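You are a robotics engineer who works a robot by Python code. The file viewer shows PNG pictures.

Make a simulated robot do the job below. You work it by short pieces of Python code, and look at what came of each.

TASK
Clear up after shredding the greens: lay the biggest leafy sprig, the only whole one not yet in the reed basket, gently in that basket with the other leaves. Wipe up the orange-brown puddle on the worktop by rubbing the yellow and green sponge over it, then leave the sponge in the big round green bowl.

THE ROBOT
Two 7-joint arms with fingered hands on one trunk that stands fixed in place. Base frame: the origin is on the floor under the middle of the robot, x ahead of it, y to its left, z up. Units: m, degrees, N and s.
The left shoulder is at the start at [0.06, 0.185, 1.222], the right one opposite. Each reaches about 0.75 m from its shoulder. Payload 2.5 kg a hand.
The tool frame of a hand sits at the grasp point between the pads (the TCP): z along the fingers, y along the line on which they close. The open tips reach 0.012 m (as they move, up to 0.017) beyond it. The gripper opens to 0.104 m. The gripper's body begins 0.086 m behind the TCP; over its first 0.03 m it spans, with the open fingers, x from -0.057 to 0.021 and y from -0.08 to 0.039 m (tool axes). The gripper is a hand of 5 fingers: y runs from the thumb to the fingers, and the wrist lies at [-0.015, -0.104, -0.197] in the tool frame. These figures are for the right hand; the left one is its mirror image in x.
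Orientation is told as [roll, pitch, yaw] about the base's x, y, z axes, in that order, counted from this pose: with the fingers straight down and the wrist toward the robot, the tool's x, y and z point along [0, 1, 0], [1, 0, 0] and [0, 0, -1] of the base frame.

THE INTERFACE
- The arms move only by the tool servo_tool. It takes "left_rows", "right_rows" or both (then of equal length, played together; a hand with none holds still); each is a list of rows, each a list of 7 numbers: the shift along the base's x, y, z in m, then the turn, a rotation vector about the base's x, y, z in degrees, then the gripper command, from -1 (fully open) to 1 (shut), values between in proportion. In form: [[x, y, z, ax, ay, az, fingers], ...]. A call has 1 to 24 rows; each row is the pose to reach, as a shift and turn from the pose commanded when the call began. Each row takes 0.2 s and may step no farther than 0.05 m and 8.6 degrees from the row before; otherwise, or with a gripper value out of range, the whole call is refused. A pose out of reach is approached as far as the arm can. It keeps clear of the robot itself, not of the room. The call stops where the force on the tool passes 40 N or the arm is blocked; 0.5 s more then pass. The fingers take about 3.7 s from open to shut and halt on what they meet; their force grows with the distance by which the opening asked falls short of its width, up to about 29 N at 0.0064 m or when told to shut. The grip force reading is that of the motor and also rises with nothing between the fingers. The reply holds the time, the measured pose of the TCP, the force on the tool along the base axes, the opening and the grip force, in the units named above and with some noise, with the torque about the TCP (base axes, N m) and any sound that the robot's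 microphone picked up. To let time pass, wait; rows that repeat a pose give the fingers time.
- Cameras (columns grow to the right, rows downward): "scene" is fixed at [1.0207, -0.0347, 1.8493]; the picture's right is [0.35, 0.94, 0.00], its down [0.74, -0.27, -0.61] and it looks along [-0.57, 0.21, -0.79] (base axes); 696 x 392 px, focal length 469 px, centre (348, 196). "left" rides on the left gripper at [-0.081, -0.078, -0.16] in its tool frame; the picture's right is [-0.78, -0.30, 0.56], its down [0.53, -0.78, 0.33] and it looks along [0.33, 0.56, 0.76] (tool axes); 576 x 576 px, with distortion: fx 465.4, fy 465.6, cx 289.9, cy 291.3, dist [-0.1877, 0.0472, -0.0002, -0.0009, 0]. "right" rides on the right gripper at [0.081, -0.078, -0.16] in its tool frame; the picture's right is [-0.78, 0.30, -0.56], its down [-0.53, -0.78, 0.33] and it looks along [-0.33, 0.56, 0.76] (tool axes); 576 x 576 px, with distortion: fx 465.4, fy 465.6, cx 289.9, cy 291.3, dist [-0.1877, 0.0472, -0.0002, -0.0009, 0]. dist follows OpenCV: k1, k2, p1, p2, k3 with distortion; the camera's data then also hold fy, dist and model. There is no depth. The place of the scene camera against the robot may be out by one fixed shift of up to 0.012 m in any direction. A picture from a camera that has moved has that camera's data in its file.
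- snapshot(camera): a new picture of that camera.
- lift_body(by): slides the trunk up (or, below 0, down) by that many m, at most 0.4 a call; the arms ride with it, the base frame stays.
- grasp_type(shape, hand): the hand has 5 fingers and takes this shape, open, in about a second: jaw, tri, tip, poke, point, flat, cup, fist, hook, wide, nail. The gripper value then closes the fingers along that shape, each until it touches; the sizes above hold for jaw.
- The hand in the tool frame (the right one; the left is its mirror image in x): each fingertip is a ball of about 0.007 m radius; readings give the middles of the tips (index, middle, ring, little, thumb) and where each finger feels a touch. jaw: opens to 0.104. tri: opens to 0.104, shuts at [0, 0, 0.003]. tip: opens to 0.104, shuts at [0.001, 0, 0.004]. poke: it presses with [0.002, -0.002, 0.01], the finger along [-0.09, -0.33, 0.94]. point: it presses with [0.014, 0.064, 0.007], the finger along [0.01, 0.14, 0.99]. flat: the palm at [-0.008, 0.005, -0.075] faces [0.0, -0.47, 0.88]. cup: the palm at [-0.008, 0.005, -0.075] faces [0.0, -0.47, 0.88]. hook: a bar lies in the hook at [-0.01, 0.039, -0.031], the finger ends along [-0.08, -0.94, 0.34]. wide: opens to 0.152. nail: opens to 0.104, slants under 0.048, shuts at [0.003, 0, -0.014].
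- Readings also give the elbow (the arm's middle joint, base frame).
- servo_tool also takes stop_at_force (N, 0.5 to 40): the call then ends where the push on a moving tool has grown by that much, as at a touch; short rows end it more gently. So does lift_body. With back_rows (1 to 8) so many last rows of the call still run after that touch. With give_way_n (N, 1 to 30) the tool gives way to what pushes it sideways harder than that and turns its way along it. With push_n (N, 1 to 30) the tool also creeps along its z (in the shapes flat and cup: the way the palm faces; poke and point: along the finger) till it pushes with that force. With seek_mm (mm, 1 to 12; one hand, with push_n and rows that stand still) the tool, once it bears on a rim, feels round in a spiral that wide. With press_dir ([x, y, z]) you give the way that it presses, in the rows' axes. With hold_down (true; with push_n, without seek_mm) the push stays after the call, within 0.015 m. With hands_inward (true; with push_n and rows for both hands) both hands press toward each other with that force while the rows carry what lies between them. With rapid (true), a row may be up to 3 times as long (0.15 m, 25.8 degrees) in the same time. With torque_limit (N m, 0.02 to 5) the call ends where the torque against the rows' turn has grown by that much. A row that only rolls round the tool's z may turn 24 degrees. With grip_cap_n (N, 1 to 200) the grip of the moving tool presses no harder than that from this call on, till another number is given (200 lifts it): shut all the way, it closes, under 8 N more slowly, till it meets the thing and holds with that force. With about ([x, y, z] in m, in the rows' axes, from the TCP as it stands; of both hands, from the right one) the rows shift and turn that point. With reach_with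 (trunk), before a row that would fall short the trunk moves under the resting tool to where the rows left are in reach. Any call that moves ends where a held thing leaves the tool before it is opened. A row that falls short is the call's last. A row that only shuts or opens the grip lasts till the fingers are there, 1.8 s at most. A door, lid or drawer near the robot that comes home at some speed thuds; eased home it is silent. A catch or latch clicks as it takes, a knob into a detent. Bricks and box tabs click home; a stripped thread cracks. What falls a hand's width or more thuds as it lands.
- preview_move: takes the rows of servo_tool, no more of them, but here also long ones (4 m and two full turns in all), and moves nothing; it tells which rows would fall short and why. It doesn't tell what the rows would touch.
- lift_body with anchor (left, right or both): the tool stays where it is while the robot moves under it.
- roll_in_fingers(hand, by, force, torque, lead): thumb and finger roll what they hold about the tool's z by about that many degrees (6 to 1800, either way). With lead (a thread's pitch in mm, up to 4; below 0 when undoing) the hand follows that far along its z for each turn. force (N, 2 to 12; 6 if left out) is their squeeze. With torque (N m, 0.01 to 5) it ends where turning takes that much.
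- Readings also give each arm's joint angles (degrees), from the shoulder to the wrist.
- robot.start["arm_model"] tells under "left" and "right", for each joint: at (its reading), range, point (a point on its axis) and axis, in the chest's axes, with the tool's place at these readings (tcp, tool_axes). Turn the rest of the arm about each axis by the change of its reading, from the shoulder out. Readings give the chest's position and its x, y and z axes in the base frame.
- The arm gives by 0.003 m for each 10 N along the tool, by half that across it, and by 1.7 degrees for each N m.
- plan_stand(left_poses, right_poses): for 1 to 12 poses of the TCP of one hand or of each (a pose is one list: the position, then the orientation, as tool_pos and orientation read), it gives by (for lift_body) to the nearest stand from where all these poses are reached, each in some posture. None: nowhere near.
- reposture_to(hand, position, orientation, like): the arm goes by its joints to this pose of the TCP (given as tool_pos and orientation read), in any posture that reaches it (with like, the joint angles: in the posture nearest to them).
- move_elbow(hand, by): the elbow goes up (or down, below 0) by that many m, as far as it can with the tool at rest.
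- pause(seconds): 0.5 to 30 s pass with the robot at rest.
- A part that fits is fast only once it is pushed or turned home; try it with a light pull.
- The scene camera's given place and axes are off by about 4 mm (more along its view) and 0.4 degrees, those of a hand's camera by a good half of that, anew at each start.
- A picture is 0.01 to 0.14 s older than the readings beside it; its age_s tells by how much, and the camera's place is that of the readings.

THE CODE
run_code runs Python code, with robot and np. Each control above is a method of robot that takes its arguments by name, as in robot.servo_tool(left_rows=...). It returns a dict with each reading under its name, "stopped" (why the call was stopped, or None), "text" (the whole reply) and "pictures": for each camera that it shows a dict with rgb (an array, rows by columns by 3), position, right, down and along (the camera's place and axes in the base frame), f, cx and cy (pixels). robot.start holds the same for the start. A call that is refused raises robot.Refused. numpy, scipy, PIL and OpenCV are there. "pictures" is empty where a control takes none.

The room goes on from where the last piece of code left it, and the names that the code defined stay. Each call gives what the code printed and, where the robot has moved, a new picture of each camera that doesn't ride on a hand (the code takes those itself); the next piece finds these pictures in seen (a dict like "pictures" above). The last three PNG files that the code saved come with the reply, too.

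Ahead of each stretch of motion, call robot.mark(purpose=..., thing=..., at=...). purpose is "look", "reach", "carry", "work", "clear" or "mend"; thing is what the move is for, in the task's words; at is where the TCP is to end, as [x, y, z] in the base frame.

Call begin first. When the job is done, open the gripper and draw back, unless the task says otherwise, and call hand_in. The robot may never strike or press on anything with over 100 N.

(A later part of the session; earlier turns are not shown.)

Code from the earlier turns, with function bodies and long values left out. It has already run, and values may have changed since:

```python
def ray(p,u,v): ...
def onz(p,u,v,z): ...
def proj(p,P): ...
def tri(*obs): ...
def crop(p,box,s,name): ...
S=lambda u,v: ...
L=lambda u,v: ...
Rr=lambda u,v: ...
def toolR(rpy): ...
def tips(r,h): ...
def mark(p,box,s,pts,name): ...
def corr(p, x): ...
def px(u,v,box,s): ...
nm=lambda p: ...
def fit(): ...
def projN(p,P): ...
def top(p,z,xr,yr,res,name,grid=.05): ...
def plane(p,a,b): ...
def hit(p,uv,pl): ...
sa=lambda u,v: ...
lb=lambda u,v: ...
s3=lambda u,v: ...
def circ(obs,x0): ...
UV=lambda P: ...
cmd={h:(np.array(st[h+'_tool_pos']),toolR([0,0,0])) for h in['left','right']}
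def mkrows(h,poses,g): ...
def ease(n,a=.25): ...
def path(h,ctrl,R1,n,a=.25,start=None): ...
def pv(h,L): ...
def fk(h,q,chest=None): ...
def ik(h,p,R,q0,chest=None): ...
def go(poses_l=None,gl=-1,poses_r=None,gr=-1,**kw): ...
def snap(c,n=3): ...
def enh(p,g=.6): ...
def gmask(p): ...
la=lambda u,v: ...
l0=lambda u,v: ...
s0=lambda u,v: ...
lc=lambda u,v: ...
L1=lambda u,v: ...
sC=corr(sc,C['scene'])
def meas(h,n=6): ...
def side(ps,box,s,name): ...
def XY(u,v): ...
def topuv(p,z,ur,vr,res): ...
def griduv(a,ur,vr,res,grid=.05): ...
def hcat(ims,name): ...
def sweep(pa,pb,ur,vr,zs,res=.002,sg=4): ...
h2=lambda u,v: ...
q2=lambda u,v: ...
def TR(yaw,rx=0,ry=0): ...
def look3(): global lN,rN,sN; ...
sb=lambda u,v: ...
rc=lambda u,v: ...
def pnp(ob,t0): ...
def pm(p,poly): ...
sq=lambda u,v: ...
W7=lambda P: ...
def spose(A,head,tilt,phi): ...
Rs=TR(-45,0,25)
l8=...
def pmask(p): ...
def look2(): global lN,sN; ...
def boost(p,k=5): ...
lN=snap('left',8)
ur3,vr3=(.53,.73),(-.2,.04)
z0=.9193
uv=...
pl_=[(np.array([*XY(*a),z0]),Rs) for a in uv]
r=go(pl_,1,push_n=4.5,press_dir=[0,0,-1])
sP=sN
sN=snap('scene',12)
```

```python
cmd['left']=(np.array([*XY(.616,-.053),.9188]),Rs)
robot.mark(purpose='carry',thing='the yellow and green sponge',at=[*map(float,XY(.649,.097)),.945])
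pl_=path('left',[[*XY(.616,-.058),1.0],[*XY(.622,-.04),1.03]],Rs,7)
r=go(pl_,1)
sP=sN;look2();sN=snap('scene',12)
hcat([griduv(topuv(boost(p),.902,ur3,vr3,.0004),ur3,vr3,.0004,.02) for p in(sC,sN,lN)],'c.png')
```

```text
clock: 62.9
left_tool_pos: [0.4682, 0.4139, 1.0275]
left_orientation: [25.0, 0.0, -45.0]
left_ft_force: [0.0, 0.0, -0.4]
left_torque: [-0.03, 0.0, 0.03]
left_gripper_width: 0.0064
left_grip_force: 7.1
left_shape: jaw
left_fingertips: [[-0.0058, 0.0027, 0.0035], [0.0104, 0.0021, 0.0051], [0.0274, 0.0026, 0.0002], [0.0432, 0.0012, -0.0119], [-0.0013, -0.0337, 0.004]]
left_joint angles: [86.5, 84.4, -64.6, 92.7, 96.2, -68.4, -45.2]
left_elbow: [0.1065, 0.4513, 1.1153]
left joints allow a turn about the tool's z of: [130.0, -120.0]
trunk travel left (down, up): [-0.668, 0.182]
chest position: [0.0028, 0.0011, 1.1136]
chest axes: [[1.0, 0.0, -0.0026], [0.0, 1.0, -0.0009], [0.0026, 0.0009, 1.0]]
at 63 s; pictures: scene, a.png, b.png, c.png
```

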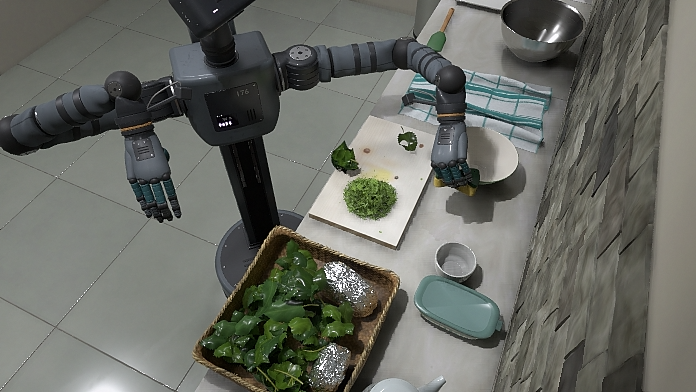

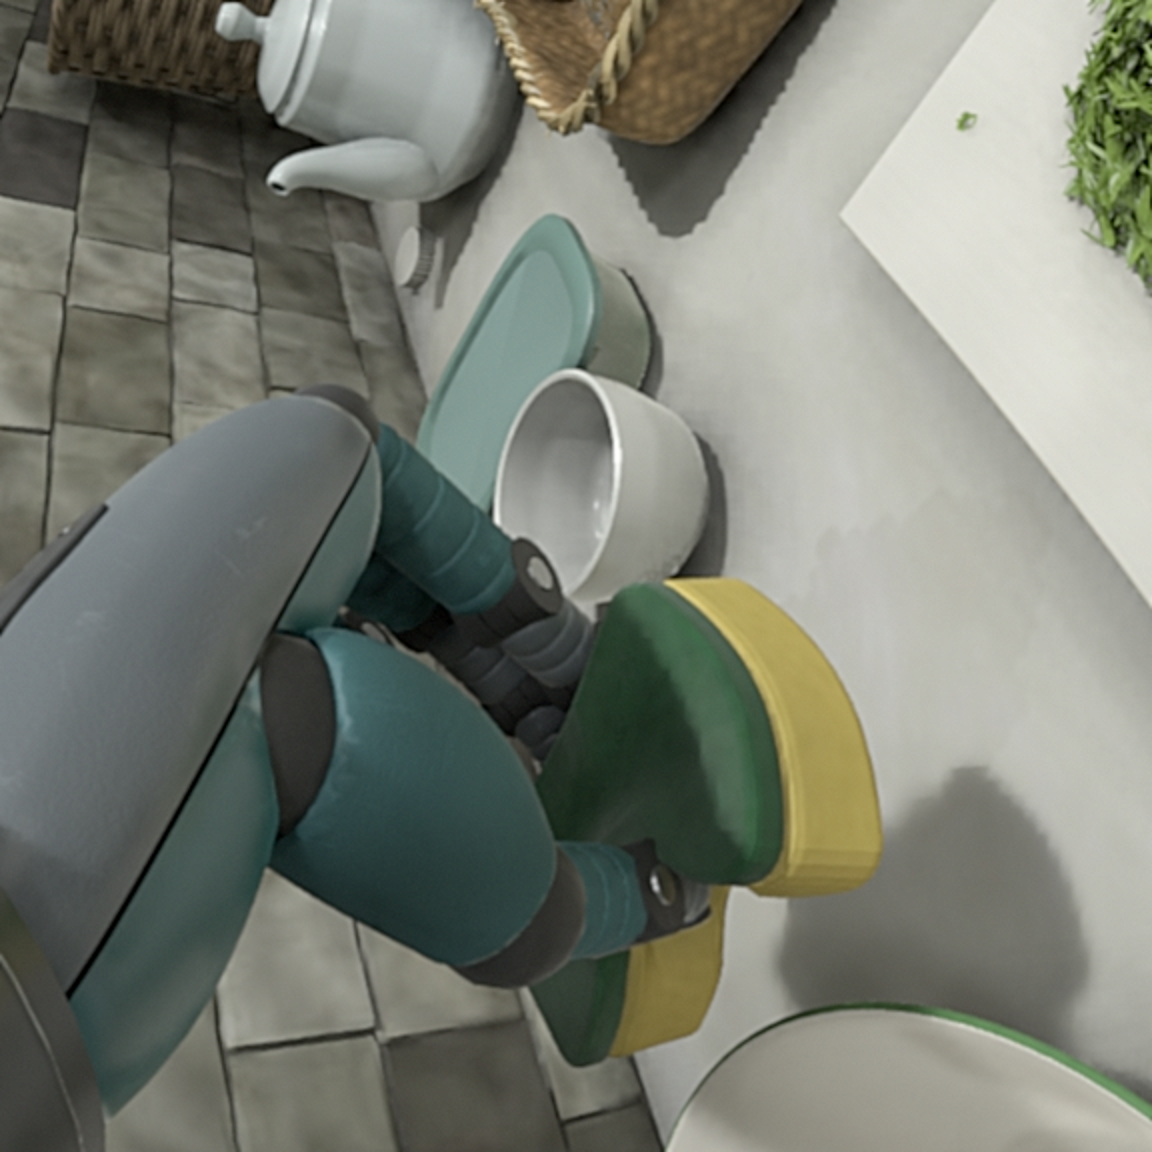

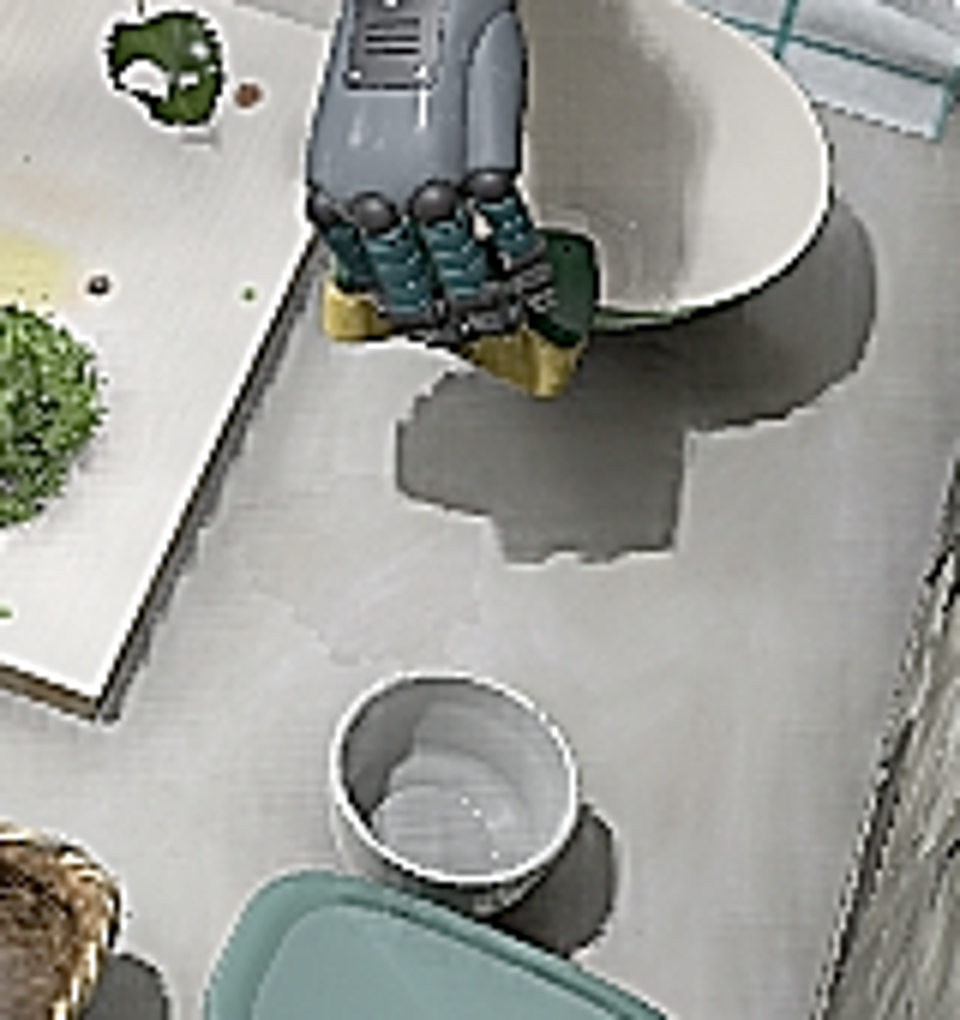

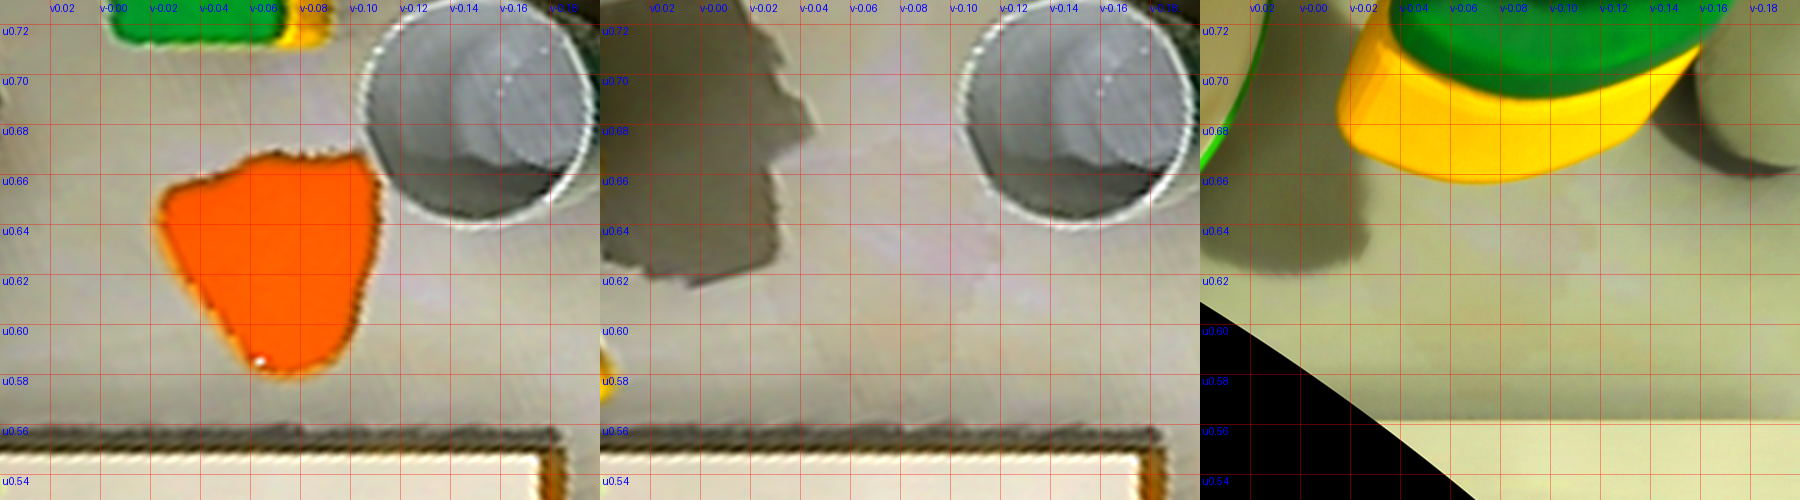

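```python
cmd['left']=(np.array([.4682,.4133,1.0282]),Rs)
pb1=np.array([*XY(.649,.098),.972])
pl_=path('left',[[*XY(.638,.02),1.06],[*XY(.649,.1),1.065],pb1],Rs,10)
print([(*UV(p).round(3).tolist(),round(float(p[2]),3)) for p,_ in pl_])
t=robot.preview_move(left_rows=mkrows('left',pl_+[([*XY(.649,.116),.935],Rs)],1))['text'];print(t)
if 'every row' in t:
    r=go(pl_,1)
    if not r['stopped']:
        r=go(path('left',[[*XY(.649,.098),.934]],Rs,10,a=.1),1,stop_at_force=1.5)
lN=snap('left',4);crop(enh(lN,.75),(0,0,576,576),2,'a.png')
sN=snap('scene',5);crop(enh(sN,.75),(400,90,560,260),6,'b.png')
```

```text
[(0.624, -0.034, 1.031), (0.628, -0.021, 1.037), (0.632, 0.002, 1.045), (0.637, 0.027, 1.049), (0.642, 0.052, 1.047), (0.645, 0.075, 1.036), (0.648, 0.09, 1.016), (0.649, 0.097, 0.993), (0.649, 0.098, 0.977), (0.649, 0.098, 0.972)]
every row is in reach
left fingertips at the last pose, as now bent (base frame): [[0.376, 0.535, 0.927], [0.386, 0.547, 0.934], [0.396, 0.557, 0.944], [0.401, 0.563, 0.963], [0.353, 0.565, 0.929]]
clock: 65.9
left_tool_pos: [0.3892, 0.5286, 0.9707]
left_orientation: [24.8, 0.0, -45.1]
left_ft_force: [0.1, 0.3, -0.2]
left_torque: [0.01, 0.02, -0.02]
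left_gripper_width: 0.0064
left_grip_force: 6.9
left_shape: jaw
left_fingertips: [[-0.0058, 0.0027, 0.0035], [0.0104, 0.0021, 0.0051], [0.0274, 0.0026, 0.0002], [0.0432, 0.0012, -0.0119], [-0.0013, -0.0337, 0.004]]
left_joint angles: [80.4, 100.9, -73.2, 82.4, 116.8, -61.7, -76.7]
left_elbow: [0.0306, 0.4542, 1.1201]
left joints allow a turn about the tool's z of: [120.0, -40.0]
trunk travel left (down, up): [-0.668, 0.182]
chest position: [0.0021, 0.001, 1.1128]
chest axes: [[1.0, 0.0, -0.0021], [0.0, 1.0, -0.0012], [0.0021, 0.0012, 1.0]]
clock: 67.9
left_tool_pos: [0.3894, 0.5265, 0.9517]
left_orientation: [24.8, 0.0, -45.1]
left_ft_force: [0.1, -0.1, 0.8]
left_torque: [-0.02, 0.01, 0.02]
left_gripper_width: 0.0064
left_grip_force: 7.4
left_shape: jaw
left_fingertips: [[-0.0058, 0.0027, 0.0035], [0.0104, 0.0021, 0.0051], [0.0274, 0.0026, 0.0002], [0.0432, 0.0012, -0.0119], [-0.0013, -0.0337, 0.004]]
left_joint angles: [82.5, 101.2, -79.0, 83.2, 117.7, -58.2, -78.3]
left_elbow: [0.0275, 0.4523, 1.1197]
left joints allow a turn about the tool's z of: [120.0, -30.0]
trunk travel left (down, up): [-0.667, 0.183]
chest position: [0.0023, 0.0004, 1.1116]
chest axes: [[1.0, 0.0, -0.0021], [0.0, 1.0, -0.0011], [0.0021, 0.0011, 1.0]]
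stopped in row 7 (left hand): the force on the tool changed by as much as was asked; the commanded pose now lies on the row's line, as far along as the tool got
at 68 s; pictures: scene, a.png, b.png
```

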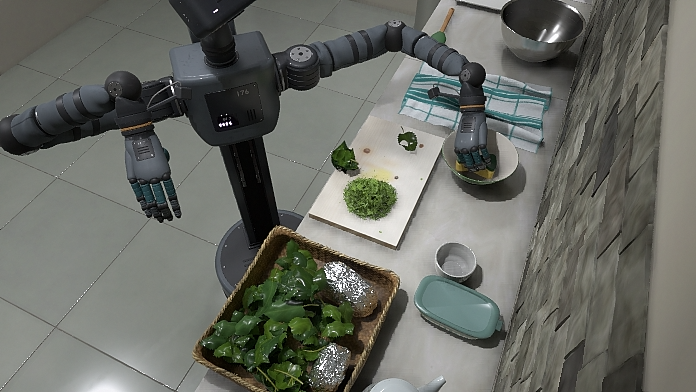

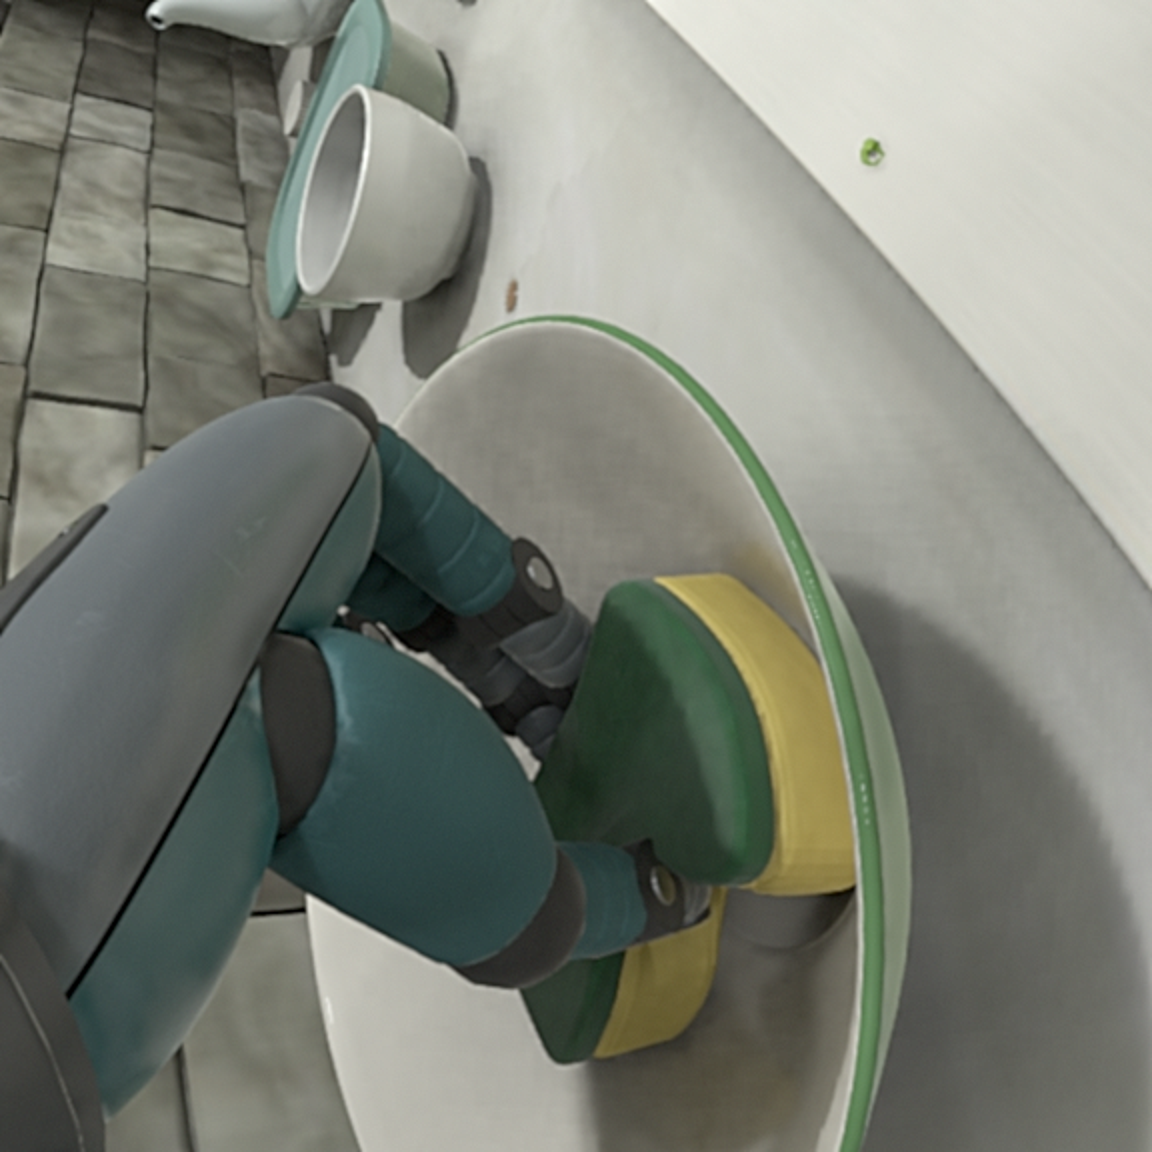

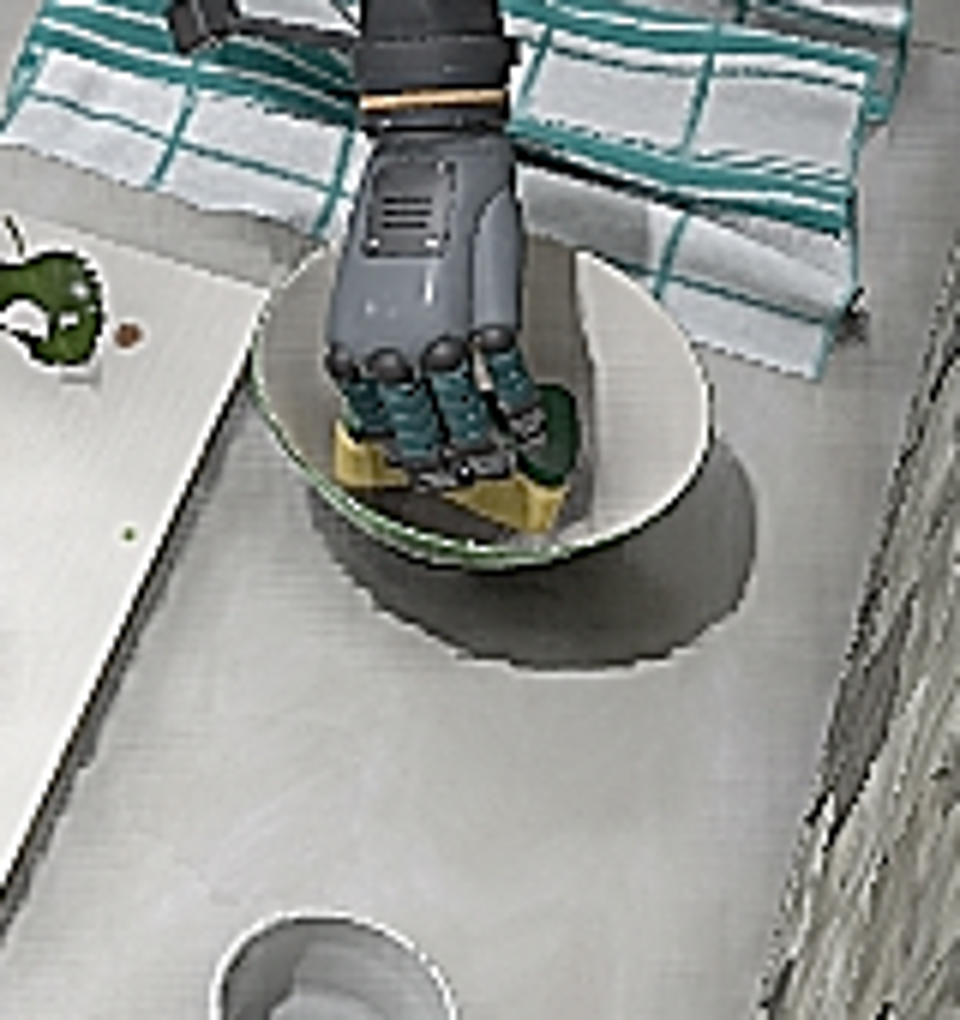

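```python
lN=snap('left',10)
hcat([griduv(topuv(boost(lN,3),.902,(.55,.78),(-.25,.04),.0003),(.55,.78),(-.25,.04),.0003,.02)],'a.png')
print([UV(onz(lN,*h2(*a),.902)).round(4) for a in[(512,295),(515,279),(510,312),(505,296),(519,295)]])
print('cup',circ([(lN,h2(*a)) for a in[(360,88),(366,140),(350,225),(312,294),(299,235),(320,135)]]+[(l8,h2(*a)) for a in[(637,105),(688,200),(655,345),(570,416),(513,310),(555,170)]],[.6,.36,.95,.04]))
print('cup here',[UV(onz(lN,*h2(*a),.958)).round(3) for a in[(360,88),(366,140),(350,225),(312,294),(299,235),(320,135)]])
pc,Rc=cmd['left']
for nme,uv_,x in[('index pip',(538,570),-.017),('ring?',(375,632),.02)]:
    X=hit(lN,h2(*uv_),(pc+Rc[:,0]*x,Rc[:,0]));print(nme,(Rc.T@(X-pc)).round(3),(UV(X)-UV(pc)).round(3),X[2]-pc[2])
pts=[pc+Rc@np.array(a) for a in[(-.008,.03,-.025),(.011,.034,-.025),(.029,.032,-.028),(.046,.025,-.035)]]
mark(enh(sN,.75),(440,130,510,190),14,pts+list(tips(r,'left')),'b.png')
```

```text
[array([ 0.6733, -0.1092]), array([ 0.6684, -0.113 ]), array([ 0.6779, -0.1043]), array([ 0.677 , -0.1136]), array([ 0.6699, -0.1045])]
cup (array([0.6194, 0.3568, 0.9596, 0.0435]), np.float64(0.0034))
cup here [array([ 0.65 , -0.204]), array([ 0.657, -0.169]), array([ 0.683, -0.148]), array([ 0.726, -0.162]), array([ 0.728, -0.212]), array([ 0.689, -0.238])]
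index pip [-0.017  0.013 -0.041] [-0.032 -0.013] 0.02975376987612144
ring? [ 0.02   0.023 -0.041] [ 0.001 -0.023] 0.04590495452684551
at 68 s; pictures: a.png, b.png
```

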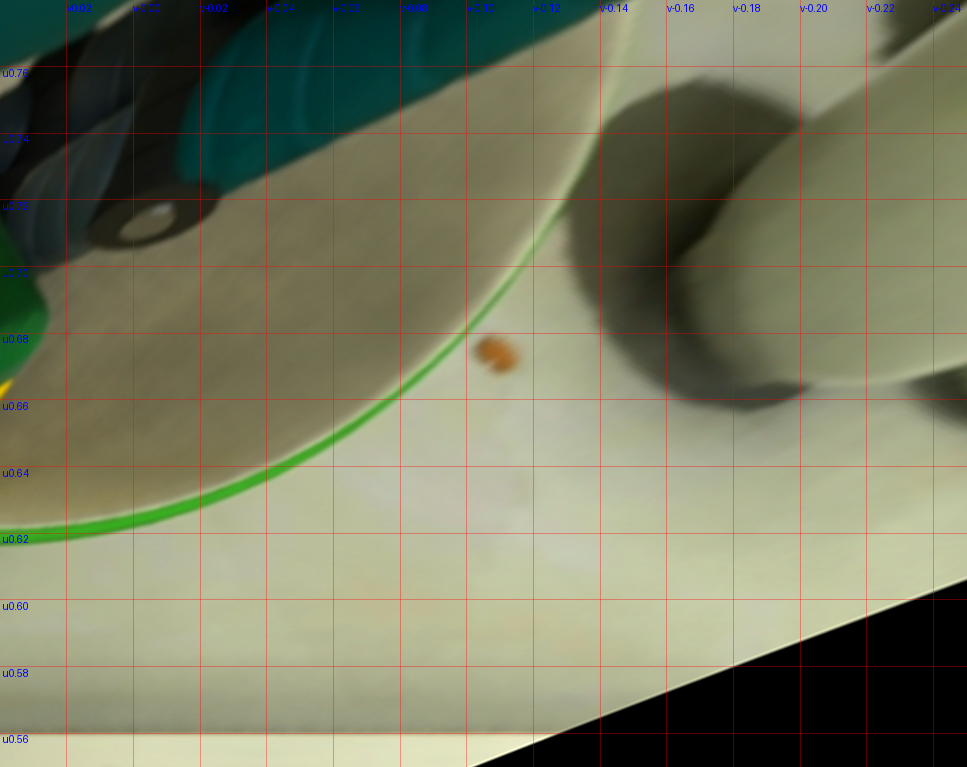

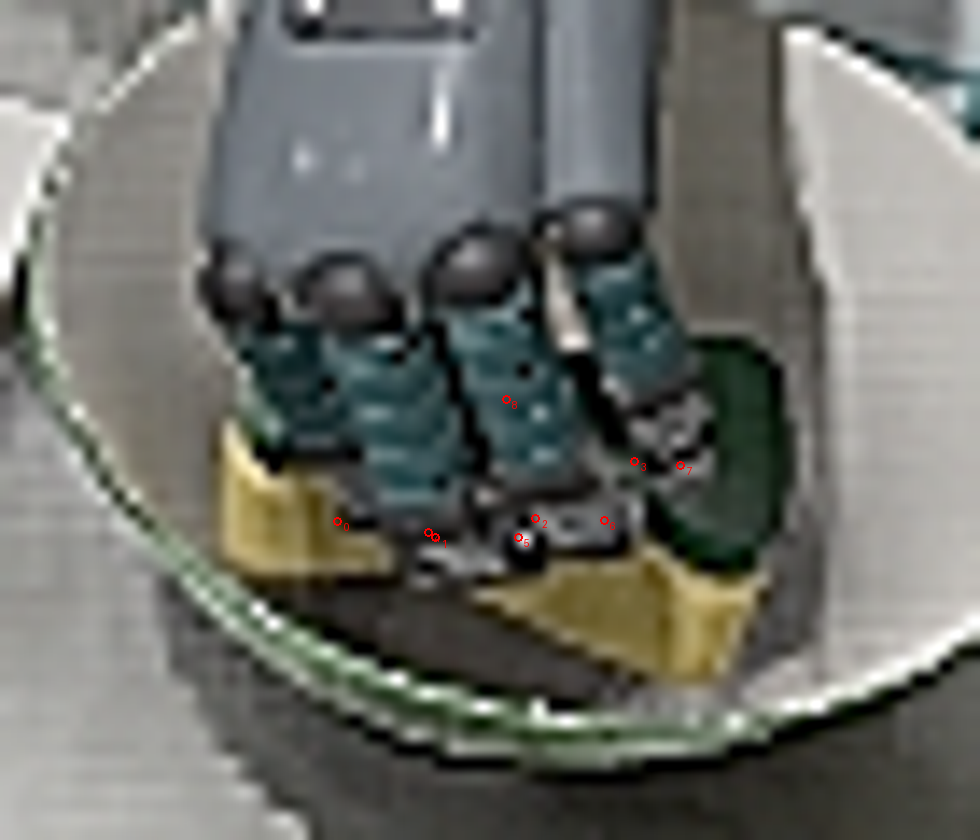

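```python
cmd['left']=(np.array([.3894,.5275,.9515]),Rs)
Rw=TR(-63,0,25);pw=np.array([*XY(.634,-.105),.936])
pl_=path('left',[[*XY(.649,.105),1.08],[*XY(.64,.0),1.08],[*XY(.632,-.105),1.05],pw],Rw,14,a=.2)
print([(*UV(p).round(3).tolist(),round(float(p[2]),3)) for p,_ in pl_])
t=robot.preview_move(left_rows=mkrows('left',pl_+[([*XY(.634,-.105),.918],Rw)],1))['text'];print(t)
if 'every row' in t:
    robot.mark(purpose='mend',thing='the orange-brown puddle',at=[float(pw[0]),float(pw[1]),.919])
    r=go(pl_,1)
look2()
```

```text
[(0.648, 0.098, 0.957), (0.648, 0.098, 0.973), (0.648, 0.093, 1.0), (0.647, 0.079, 1.027), (0.645, 0.056, 1.047), (0.643, 0.027, 1.056), (0.64, -0.004, 1.055), (0.638, -0.033, 1.047), (0.636, -0.06, 1.032), (0.635, -0.082, 1.011), (0.634, -0.097, 0.984), (0.634, -0.103, 0.958), (0.634, -0.105, 0.941), (0.634, -0.105, 0.936)]
every row is in reach
left fingertips at the last pose, as now bent (base frame): [[0.52, 0.37, 0.91], [0.534, 0.378, 0.916], [0.546, 0.384, 0.927], [0.553, 0.389, 0.945], [0.508, 0.405, 0.912]]
clock: 71.1
left_tool_pos: [0.5244, 0.3736, 0.9352]
left_orientation: [25.0, -0.1, -63.0]
left_ft_force: [0.8, 0.3, 0.4]
left_torque: [0.0, 0.0, 0.0]
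left_gripper_width: 0.0064
left_grip_force: 6.9
left_shape: jaw
left_fingertips: [[-0.0058, 0.0027, 0.0035], [0.0104, 0.0021, 0.0051], [0.0274, 0.0026, 0.0002], [0.0432, 0.0012, -0.0119], [-0.0013, -0.0337, 0.004]]
left_joint angles: [75.0, 72.8, -67.9, 79.1, 106.9, -58.7, -71.6]
left_elbow: [0.1562, 0.437, 1.0932]
left joints allow a turn about the tool's z of: [120.0, -40.0]
trunk travel left (down, up): [-0.667, 0.183]
chest position: [0.0034, 0.0014, 1.1123]
chest axes: [[1.0, 0.0, -0.0029], [0.0, 1.0, -0.0008], [0.0029, 0.0008, 1.0]]
at 71 s; pictures: scene, a.png, b.png
```

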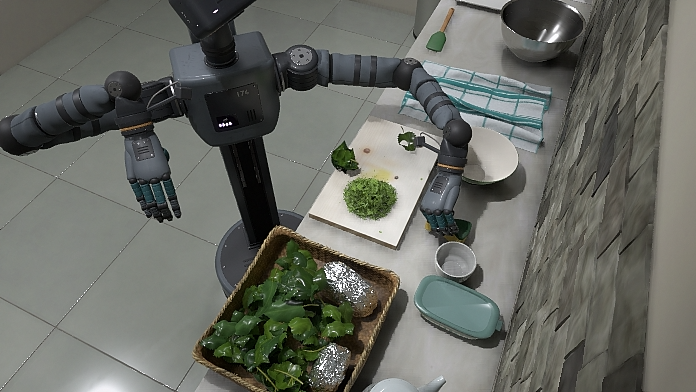

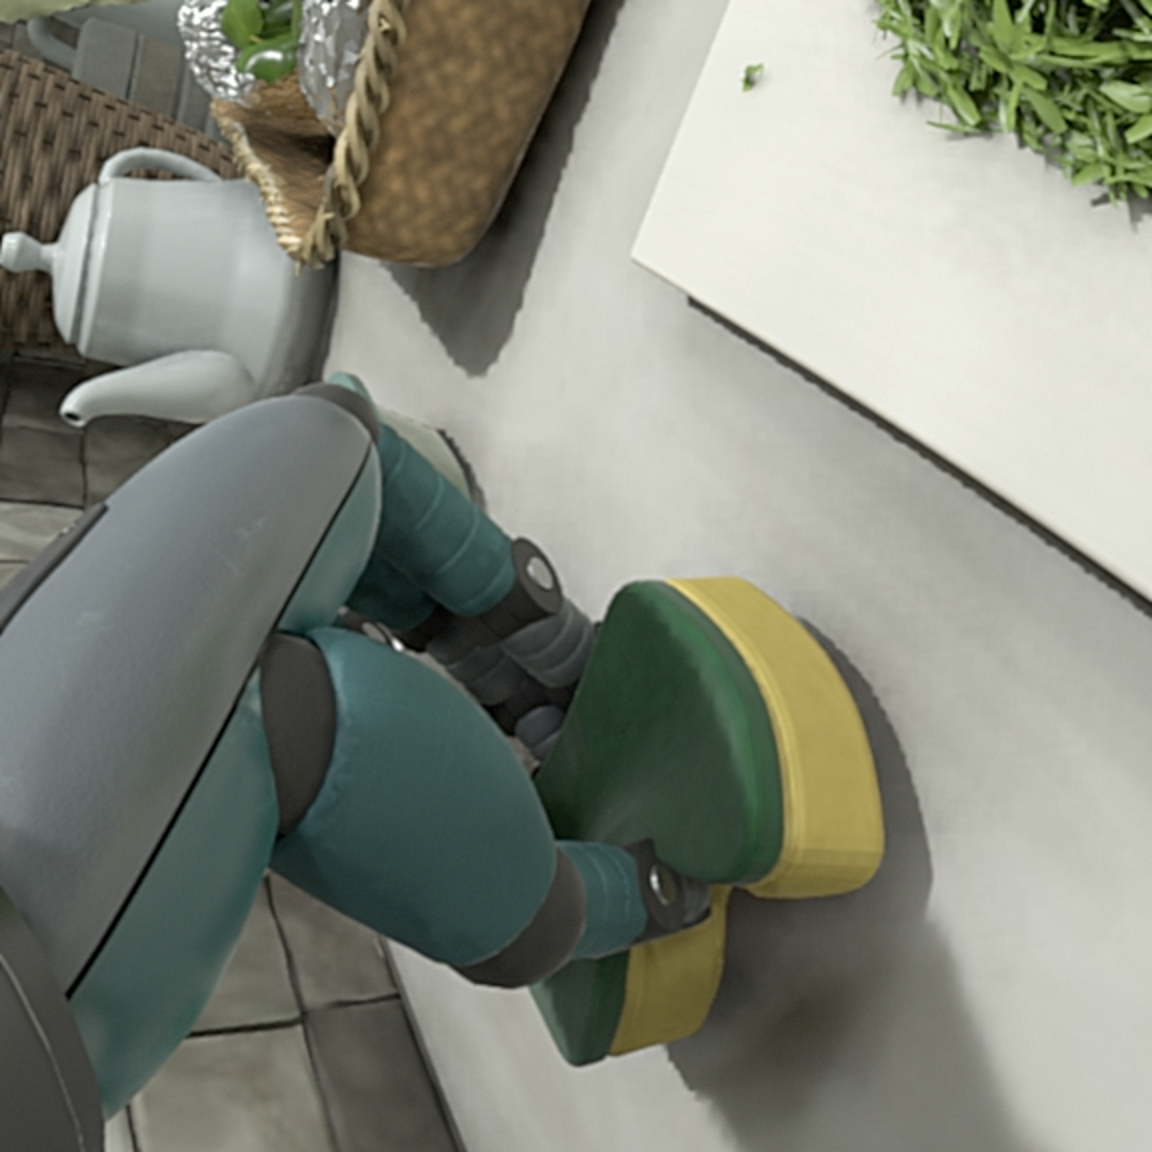

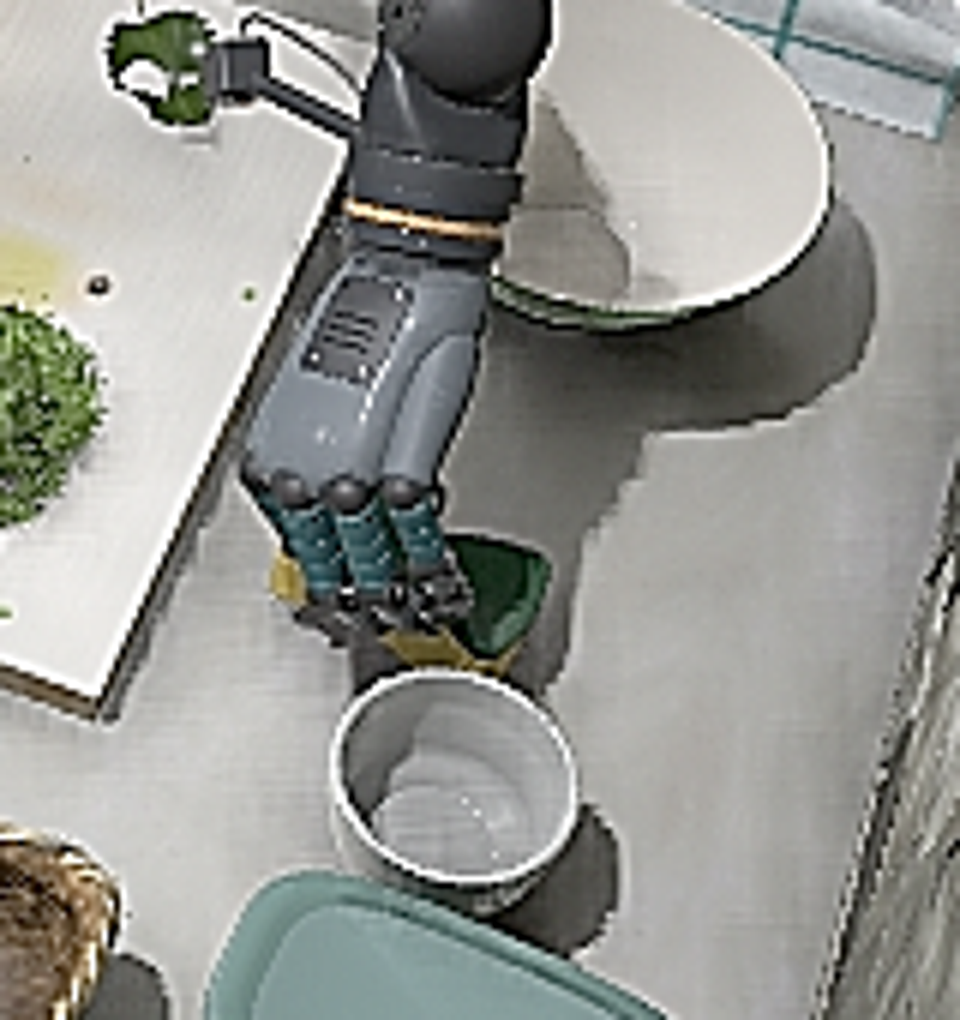

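```python
z0=.9215
r=go(path('left',[[*XY(.634,-.108),z0]],Rw,3),1,stop_at_force=5)
z0=cmd['left'][0][2]
uv=[(.636,-.108),(.64,-.104),(.643,-.096),(.642,-.086),(.637,-.083),(.633,-.091),(.632,-.102),(.634,-.109),(.639,-.106),(.643,-.097),(.642,-.087),(.637,-.084),(.633,-.092),(.633,-.103),(.636,-.108),(.639,-.102),(.637,-.089),(.632,-.075),(.627,-.065)]
r=go([(np.array([*XY(*a),z0]),Rw) for a in uv],1,push_n=4.5,press_dir=[0,0,-1])
look2()
```

```text
clock: 72.1
left_tool_pos: [0.5242, 0.3721, 0.922]
left_orientation: [25.0, 0.0, -63.0]
left_ft_force: [-0.7, -0.7, 3.4]
left_torque: [0.03, 0.02, 0.01]
left_gripper_width: 0.0064
left_grip_force: 6.8
left_shape: jaw
left_fingertips: [[-0.0058, 0.0027, 0.0035], [0.0104, 0.0021, 0.0051], [0.0274, 0.0026, 0.0002], [0.0432, 0.0012, -0.0119], [-0.0013, -0.0337, 0.004]]
left_joint angles: [73.1, 72.5, -68.2, 79.2, 106.9, -56.6, -72.2]
left_elbow: [0.1606, 0.4351, 1.0925]
left joints allow a turn about the tool's z of: [120.0, -30.0]
trunk travel left (down, up): [-0.667, 0.183]
chest position: [0.0026, 0.0005, 1.1126]
chest axes: [[1.0, 0.0, -0.0023], [0.0, 1.0, -0.0004], [0.0023, 0.0004, 1.0]]
clock: 76.3
left_tool_pos: [0.4918, 0.3957, 0.9191]
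left_orientation: [25.4, -0.2, -63.0]
left_ft_force: [2.4, -0.4, 4.0]
left_torque: [0.08, 0.03, 0.0]
left_gripper_width: 0.0066
left_grip_force: 7.2
left_shape: jaw
left_fingertips: [[-0.0058, 0.0027, 0.0035], [0.0104, 0.0021, 0.0051], [0.0274, 0.0026, 0.0002], [0.0432, 0.0012, -0.0119], [0.0003, -0.0336, 0.0042]]
left_joint angles: [67.5, 80.2, -64.8, 83.7, 111.5, -55.7, -76.5]
left_elbow: [0.1208, 0.449, 1.0961]
left joints allow a turn about the tool's z of: [120.0, -30.0]
trunk travel left (down, up): [-0.667, 0.183]
chest position: [0.0028, 0.0005, 1.1125]
chest axes: [[1.0, -0.0001, -0.0024], [0.0001, 1.0, -0.0004], [0.0024, 0.0004, 1.0]]
at 76 s; pictures: scene, a.png, b.png
```

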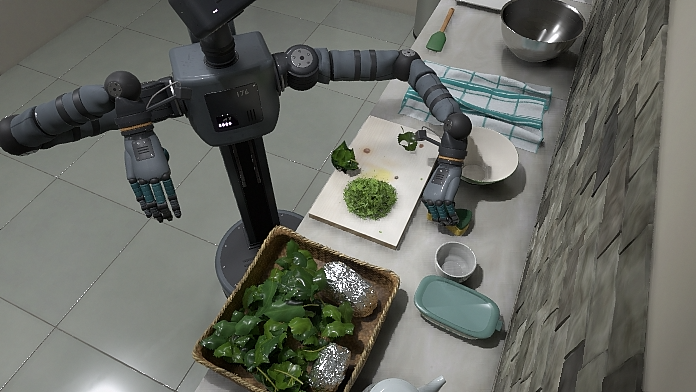

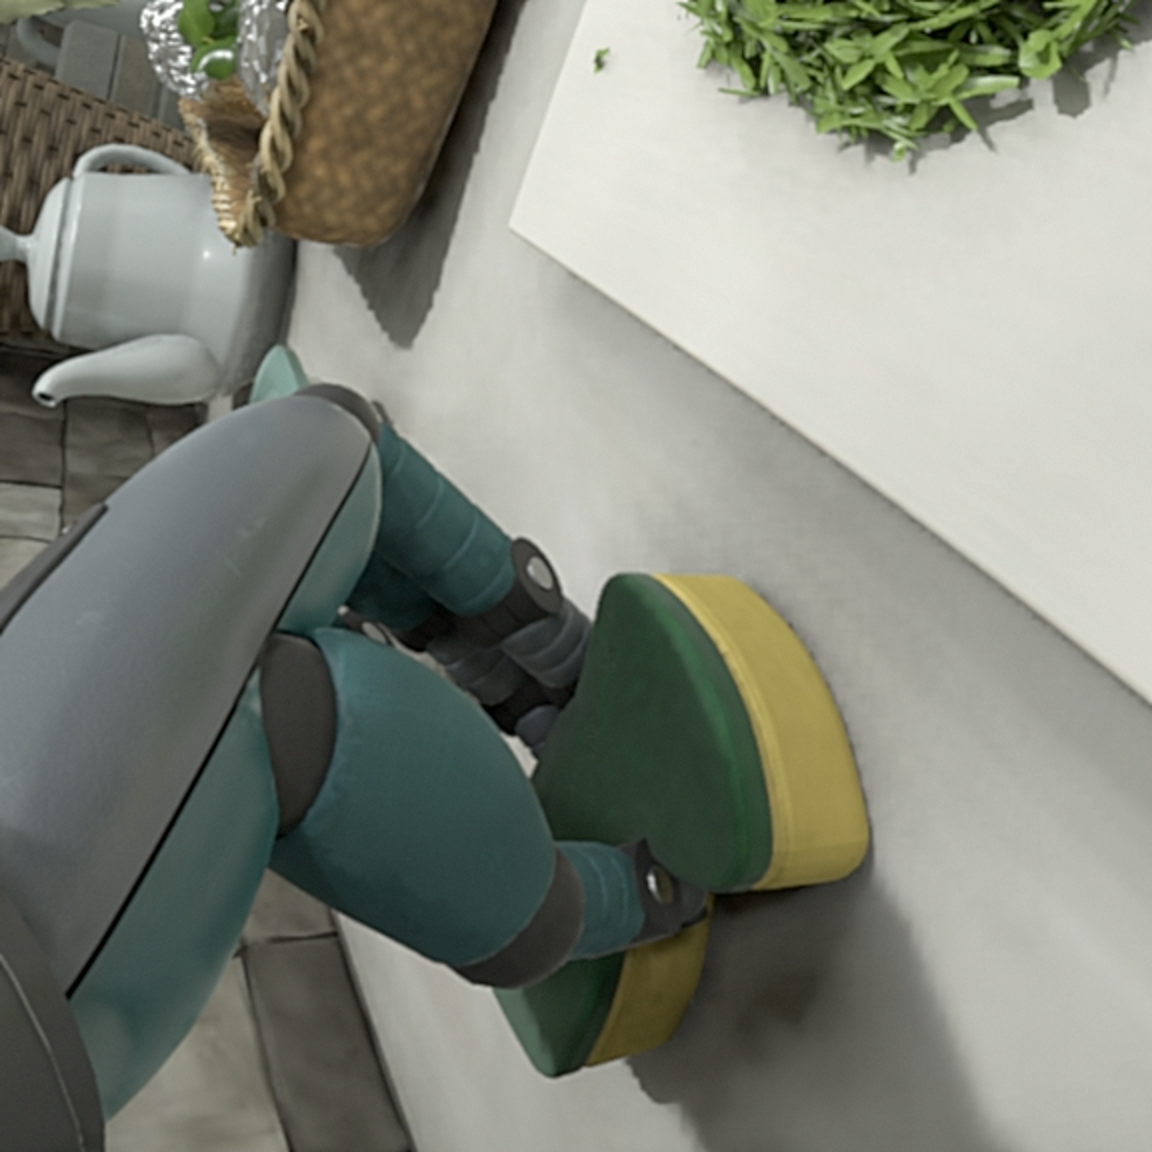

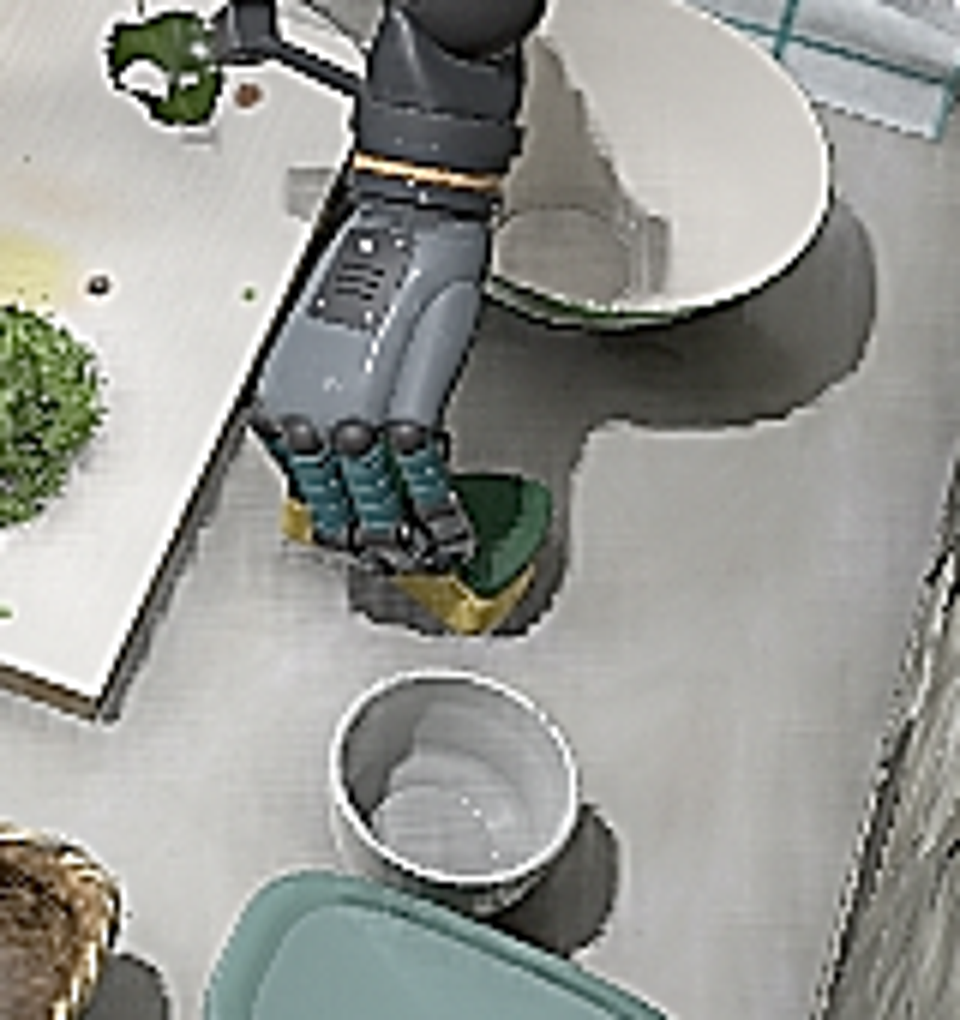

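```python
cmd['left']=(np.array([*XY(.627,-.066),.9183]),Rw)
robot.mark(purpose='carry',thing='the yellow and green sponge',at=[*map(float,XY(.649,.099)),.95])
pl_=path('left',[[*XY(.625,-.075),1.07],[*XY(.636,-.01),1.09],[*XY(.649,.105),1.075],[*XY(.649,.099),.962]],Rs,14,a=.2)
print([(*UV(p).round(3).tolist(),round(float(p[2]),3)) for p,_ in pl_])
t=robot.preview_move(left_rows=mkrows('left',pl_,1))['text'];print(t)
if 'every row' in t: r=go(pl_,1)
lN=snap('left',10);crop(enh(lN,.75),(0,0,576,576),2,'a.png')
sN=snap('scene',10)
hcat([griduv(topuv(boost(p,4),.902,(.53,.78),(-.25,.04),.0004),(.53,.78),(-.25,.04),.0004,.04) for p in(sN,lN)],'b.png')
```

```text
[(0.627, -0.066, 0.924), (0.627, -0.067, 0.94), (0.627, -0.066, 0.966), (0.628, -0.061, 0.996), (0.629, -0.05, 1.024), (0.632, -0.031, 1.047), (0.635, -0.005, 1.061), (0.639, 0.025, 1.062), (0.643, 0.053, 1.053), (0.646, 0.077, 1.035), (0.648, 0.092, 1.009), (0.649, 0.098, 0.983), (0.649, 0.099, 0.967), (0.649, 0.099, 0.962)]
every row is in reach
left fingertips at the last pose, as now bent (base frame): [[0.388, 0.525, 0.954], [0.398, 0.537, 0.96], [0.408, 0.546, 0.971], [0.413, 0.553, 0.989], [0.365, 0.555, 0.956]]
clock: 79.5
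left_tool_pos: [0.3867, 0.5293, 0.9597]
left_orientation: [24.9, 0.1, -44.9]
left_ft_force: [-1.0, 0.2, 0.0]
left_torque: [0.03, 0.04, -0.01]
left_gripper_width: 0.0066
left_grip_force: 6.7
left_shape: jaw
left_fingertips: [[-0.0058, 0.0027, 0.0035], [0.0104, 0.0021, 0.0051], [0.0274, 0.0026, 0.0002], [0.0432, 0.0012, -0.0119], [-0.0007, -0.0338, 0.0038]]
left_joint angles: [77.6, 101.6, -73.3, 83.2, 118.1, -59.2, -77.7]
left_elbow: [0.0239, 0.4497, 1.1238]
left joints allow a turn about the tool's z of: [120.0, -30.0]
trunk travel left (down, up): [-0.667, 0.183]
chest position: [0.0035, 0.001, 1.1106]
chest axes: [[1.0, 0.0, -0.0021], [0.0, 1.0, -0.0012], [0.0021, 0.0012, 1.0]]
at 79 s; pictures: scene, a.png, b.png
```

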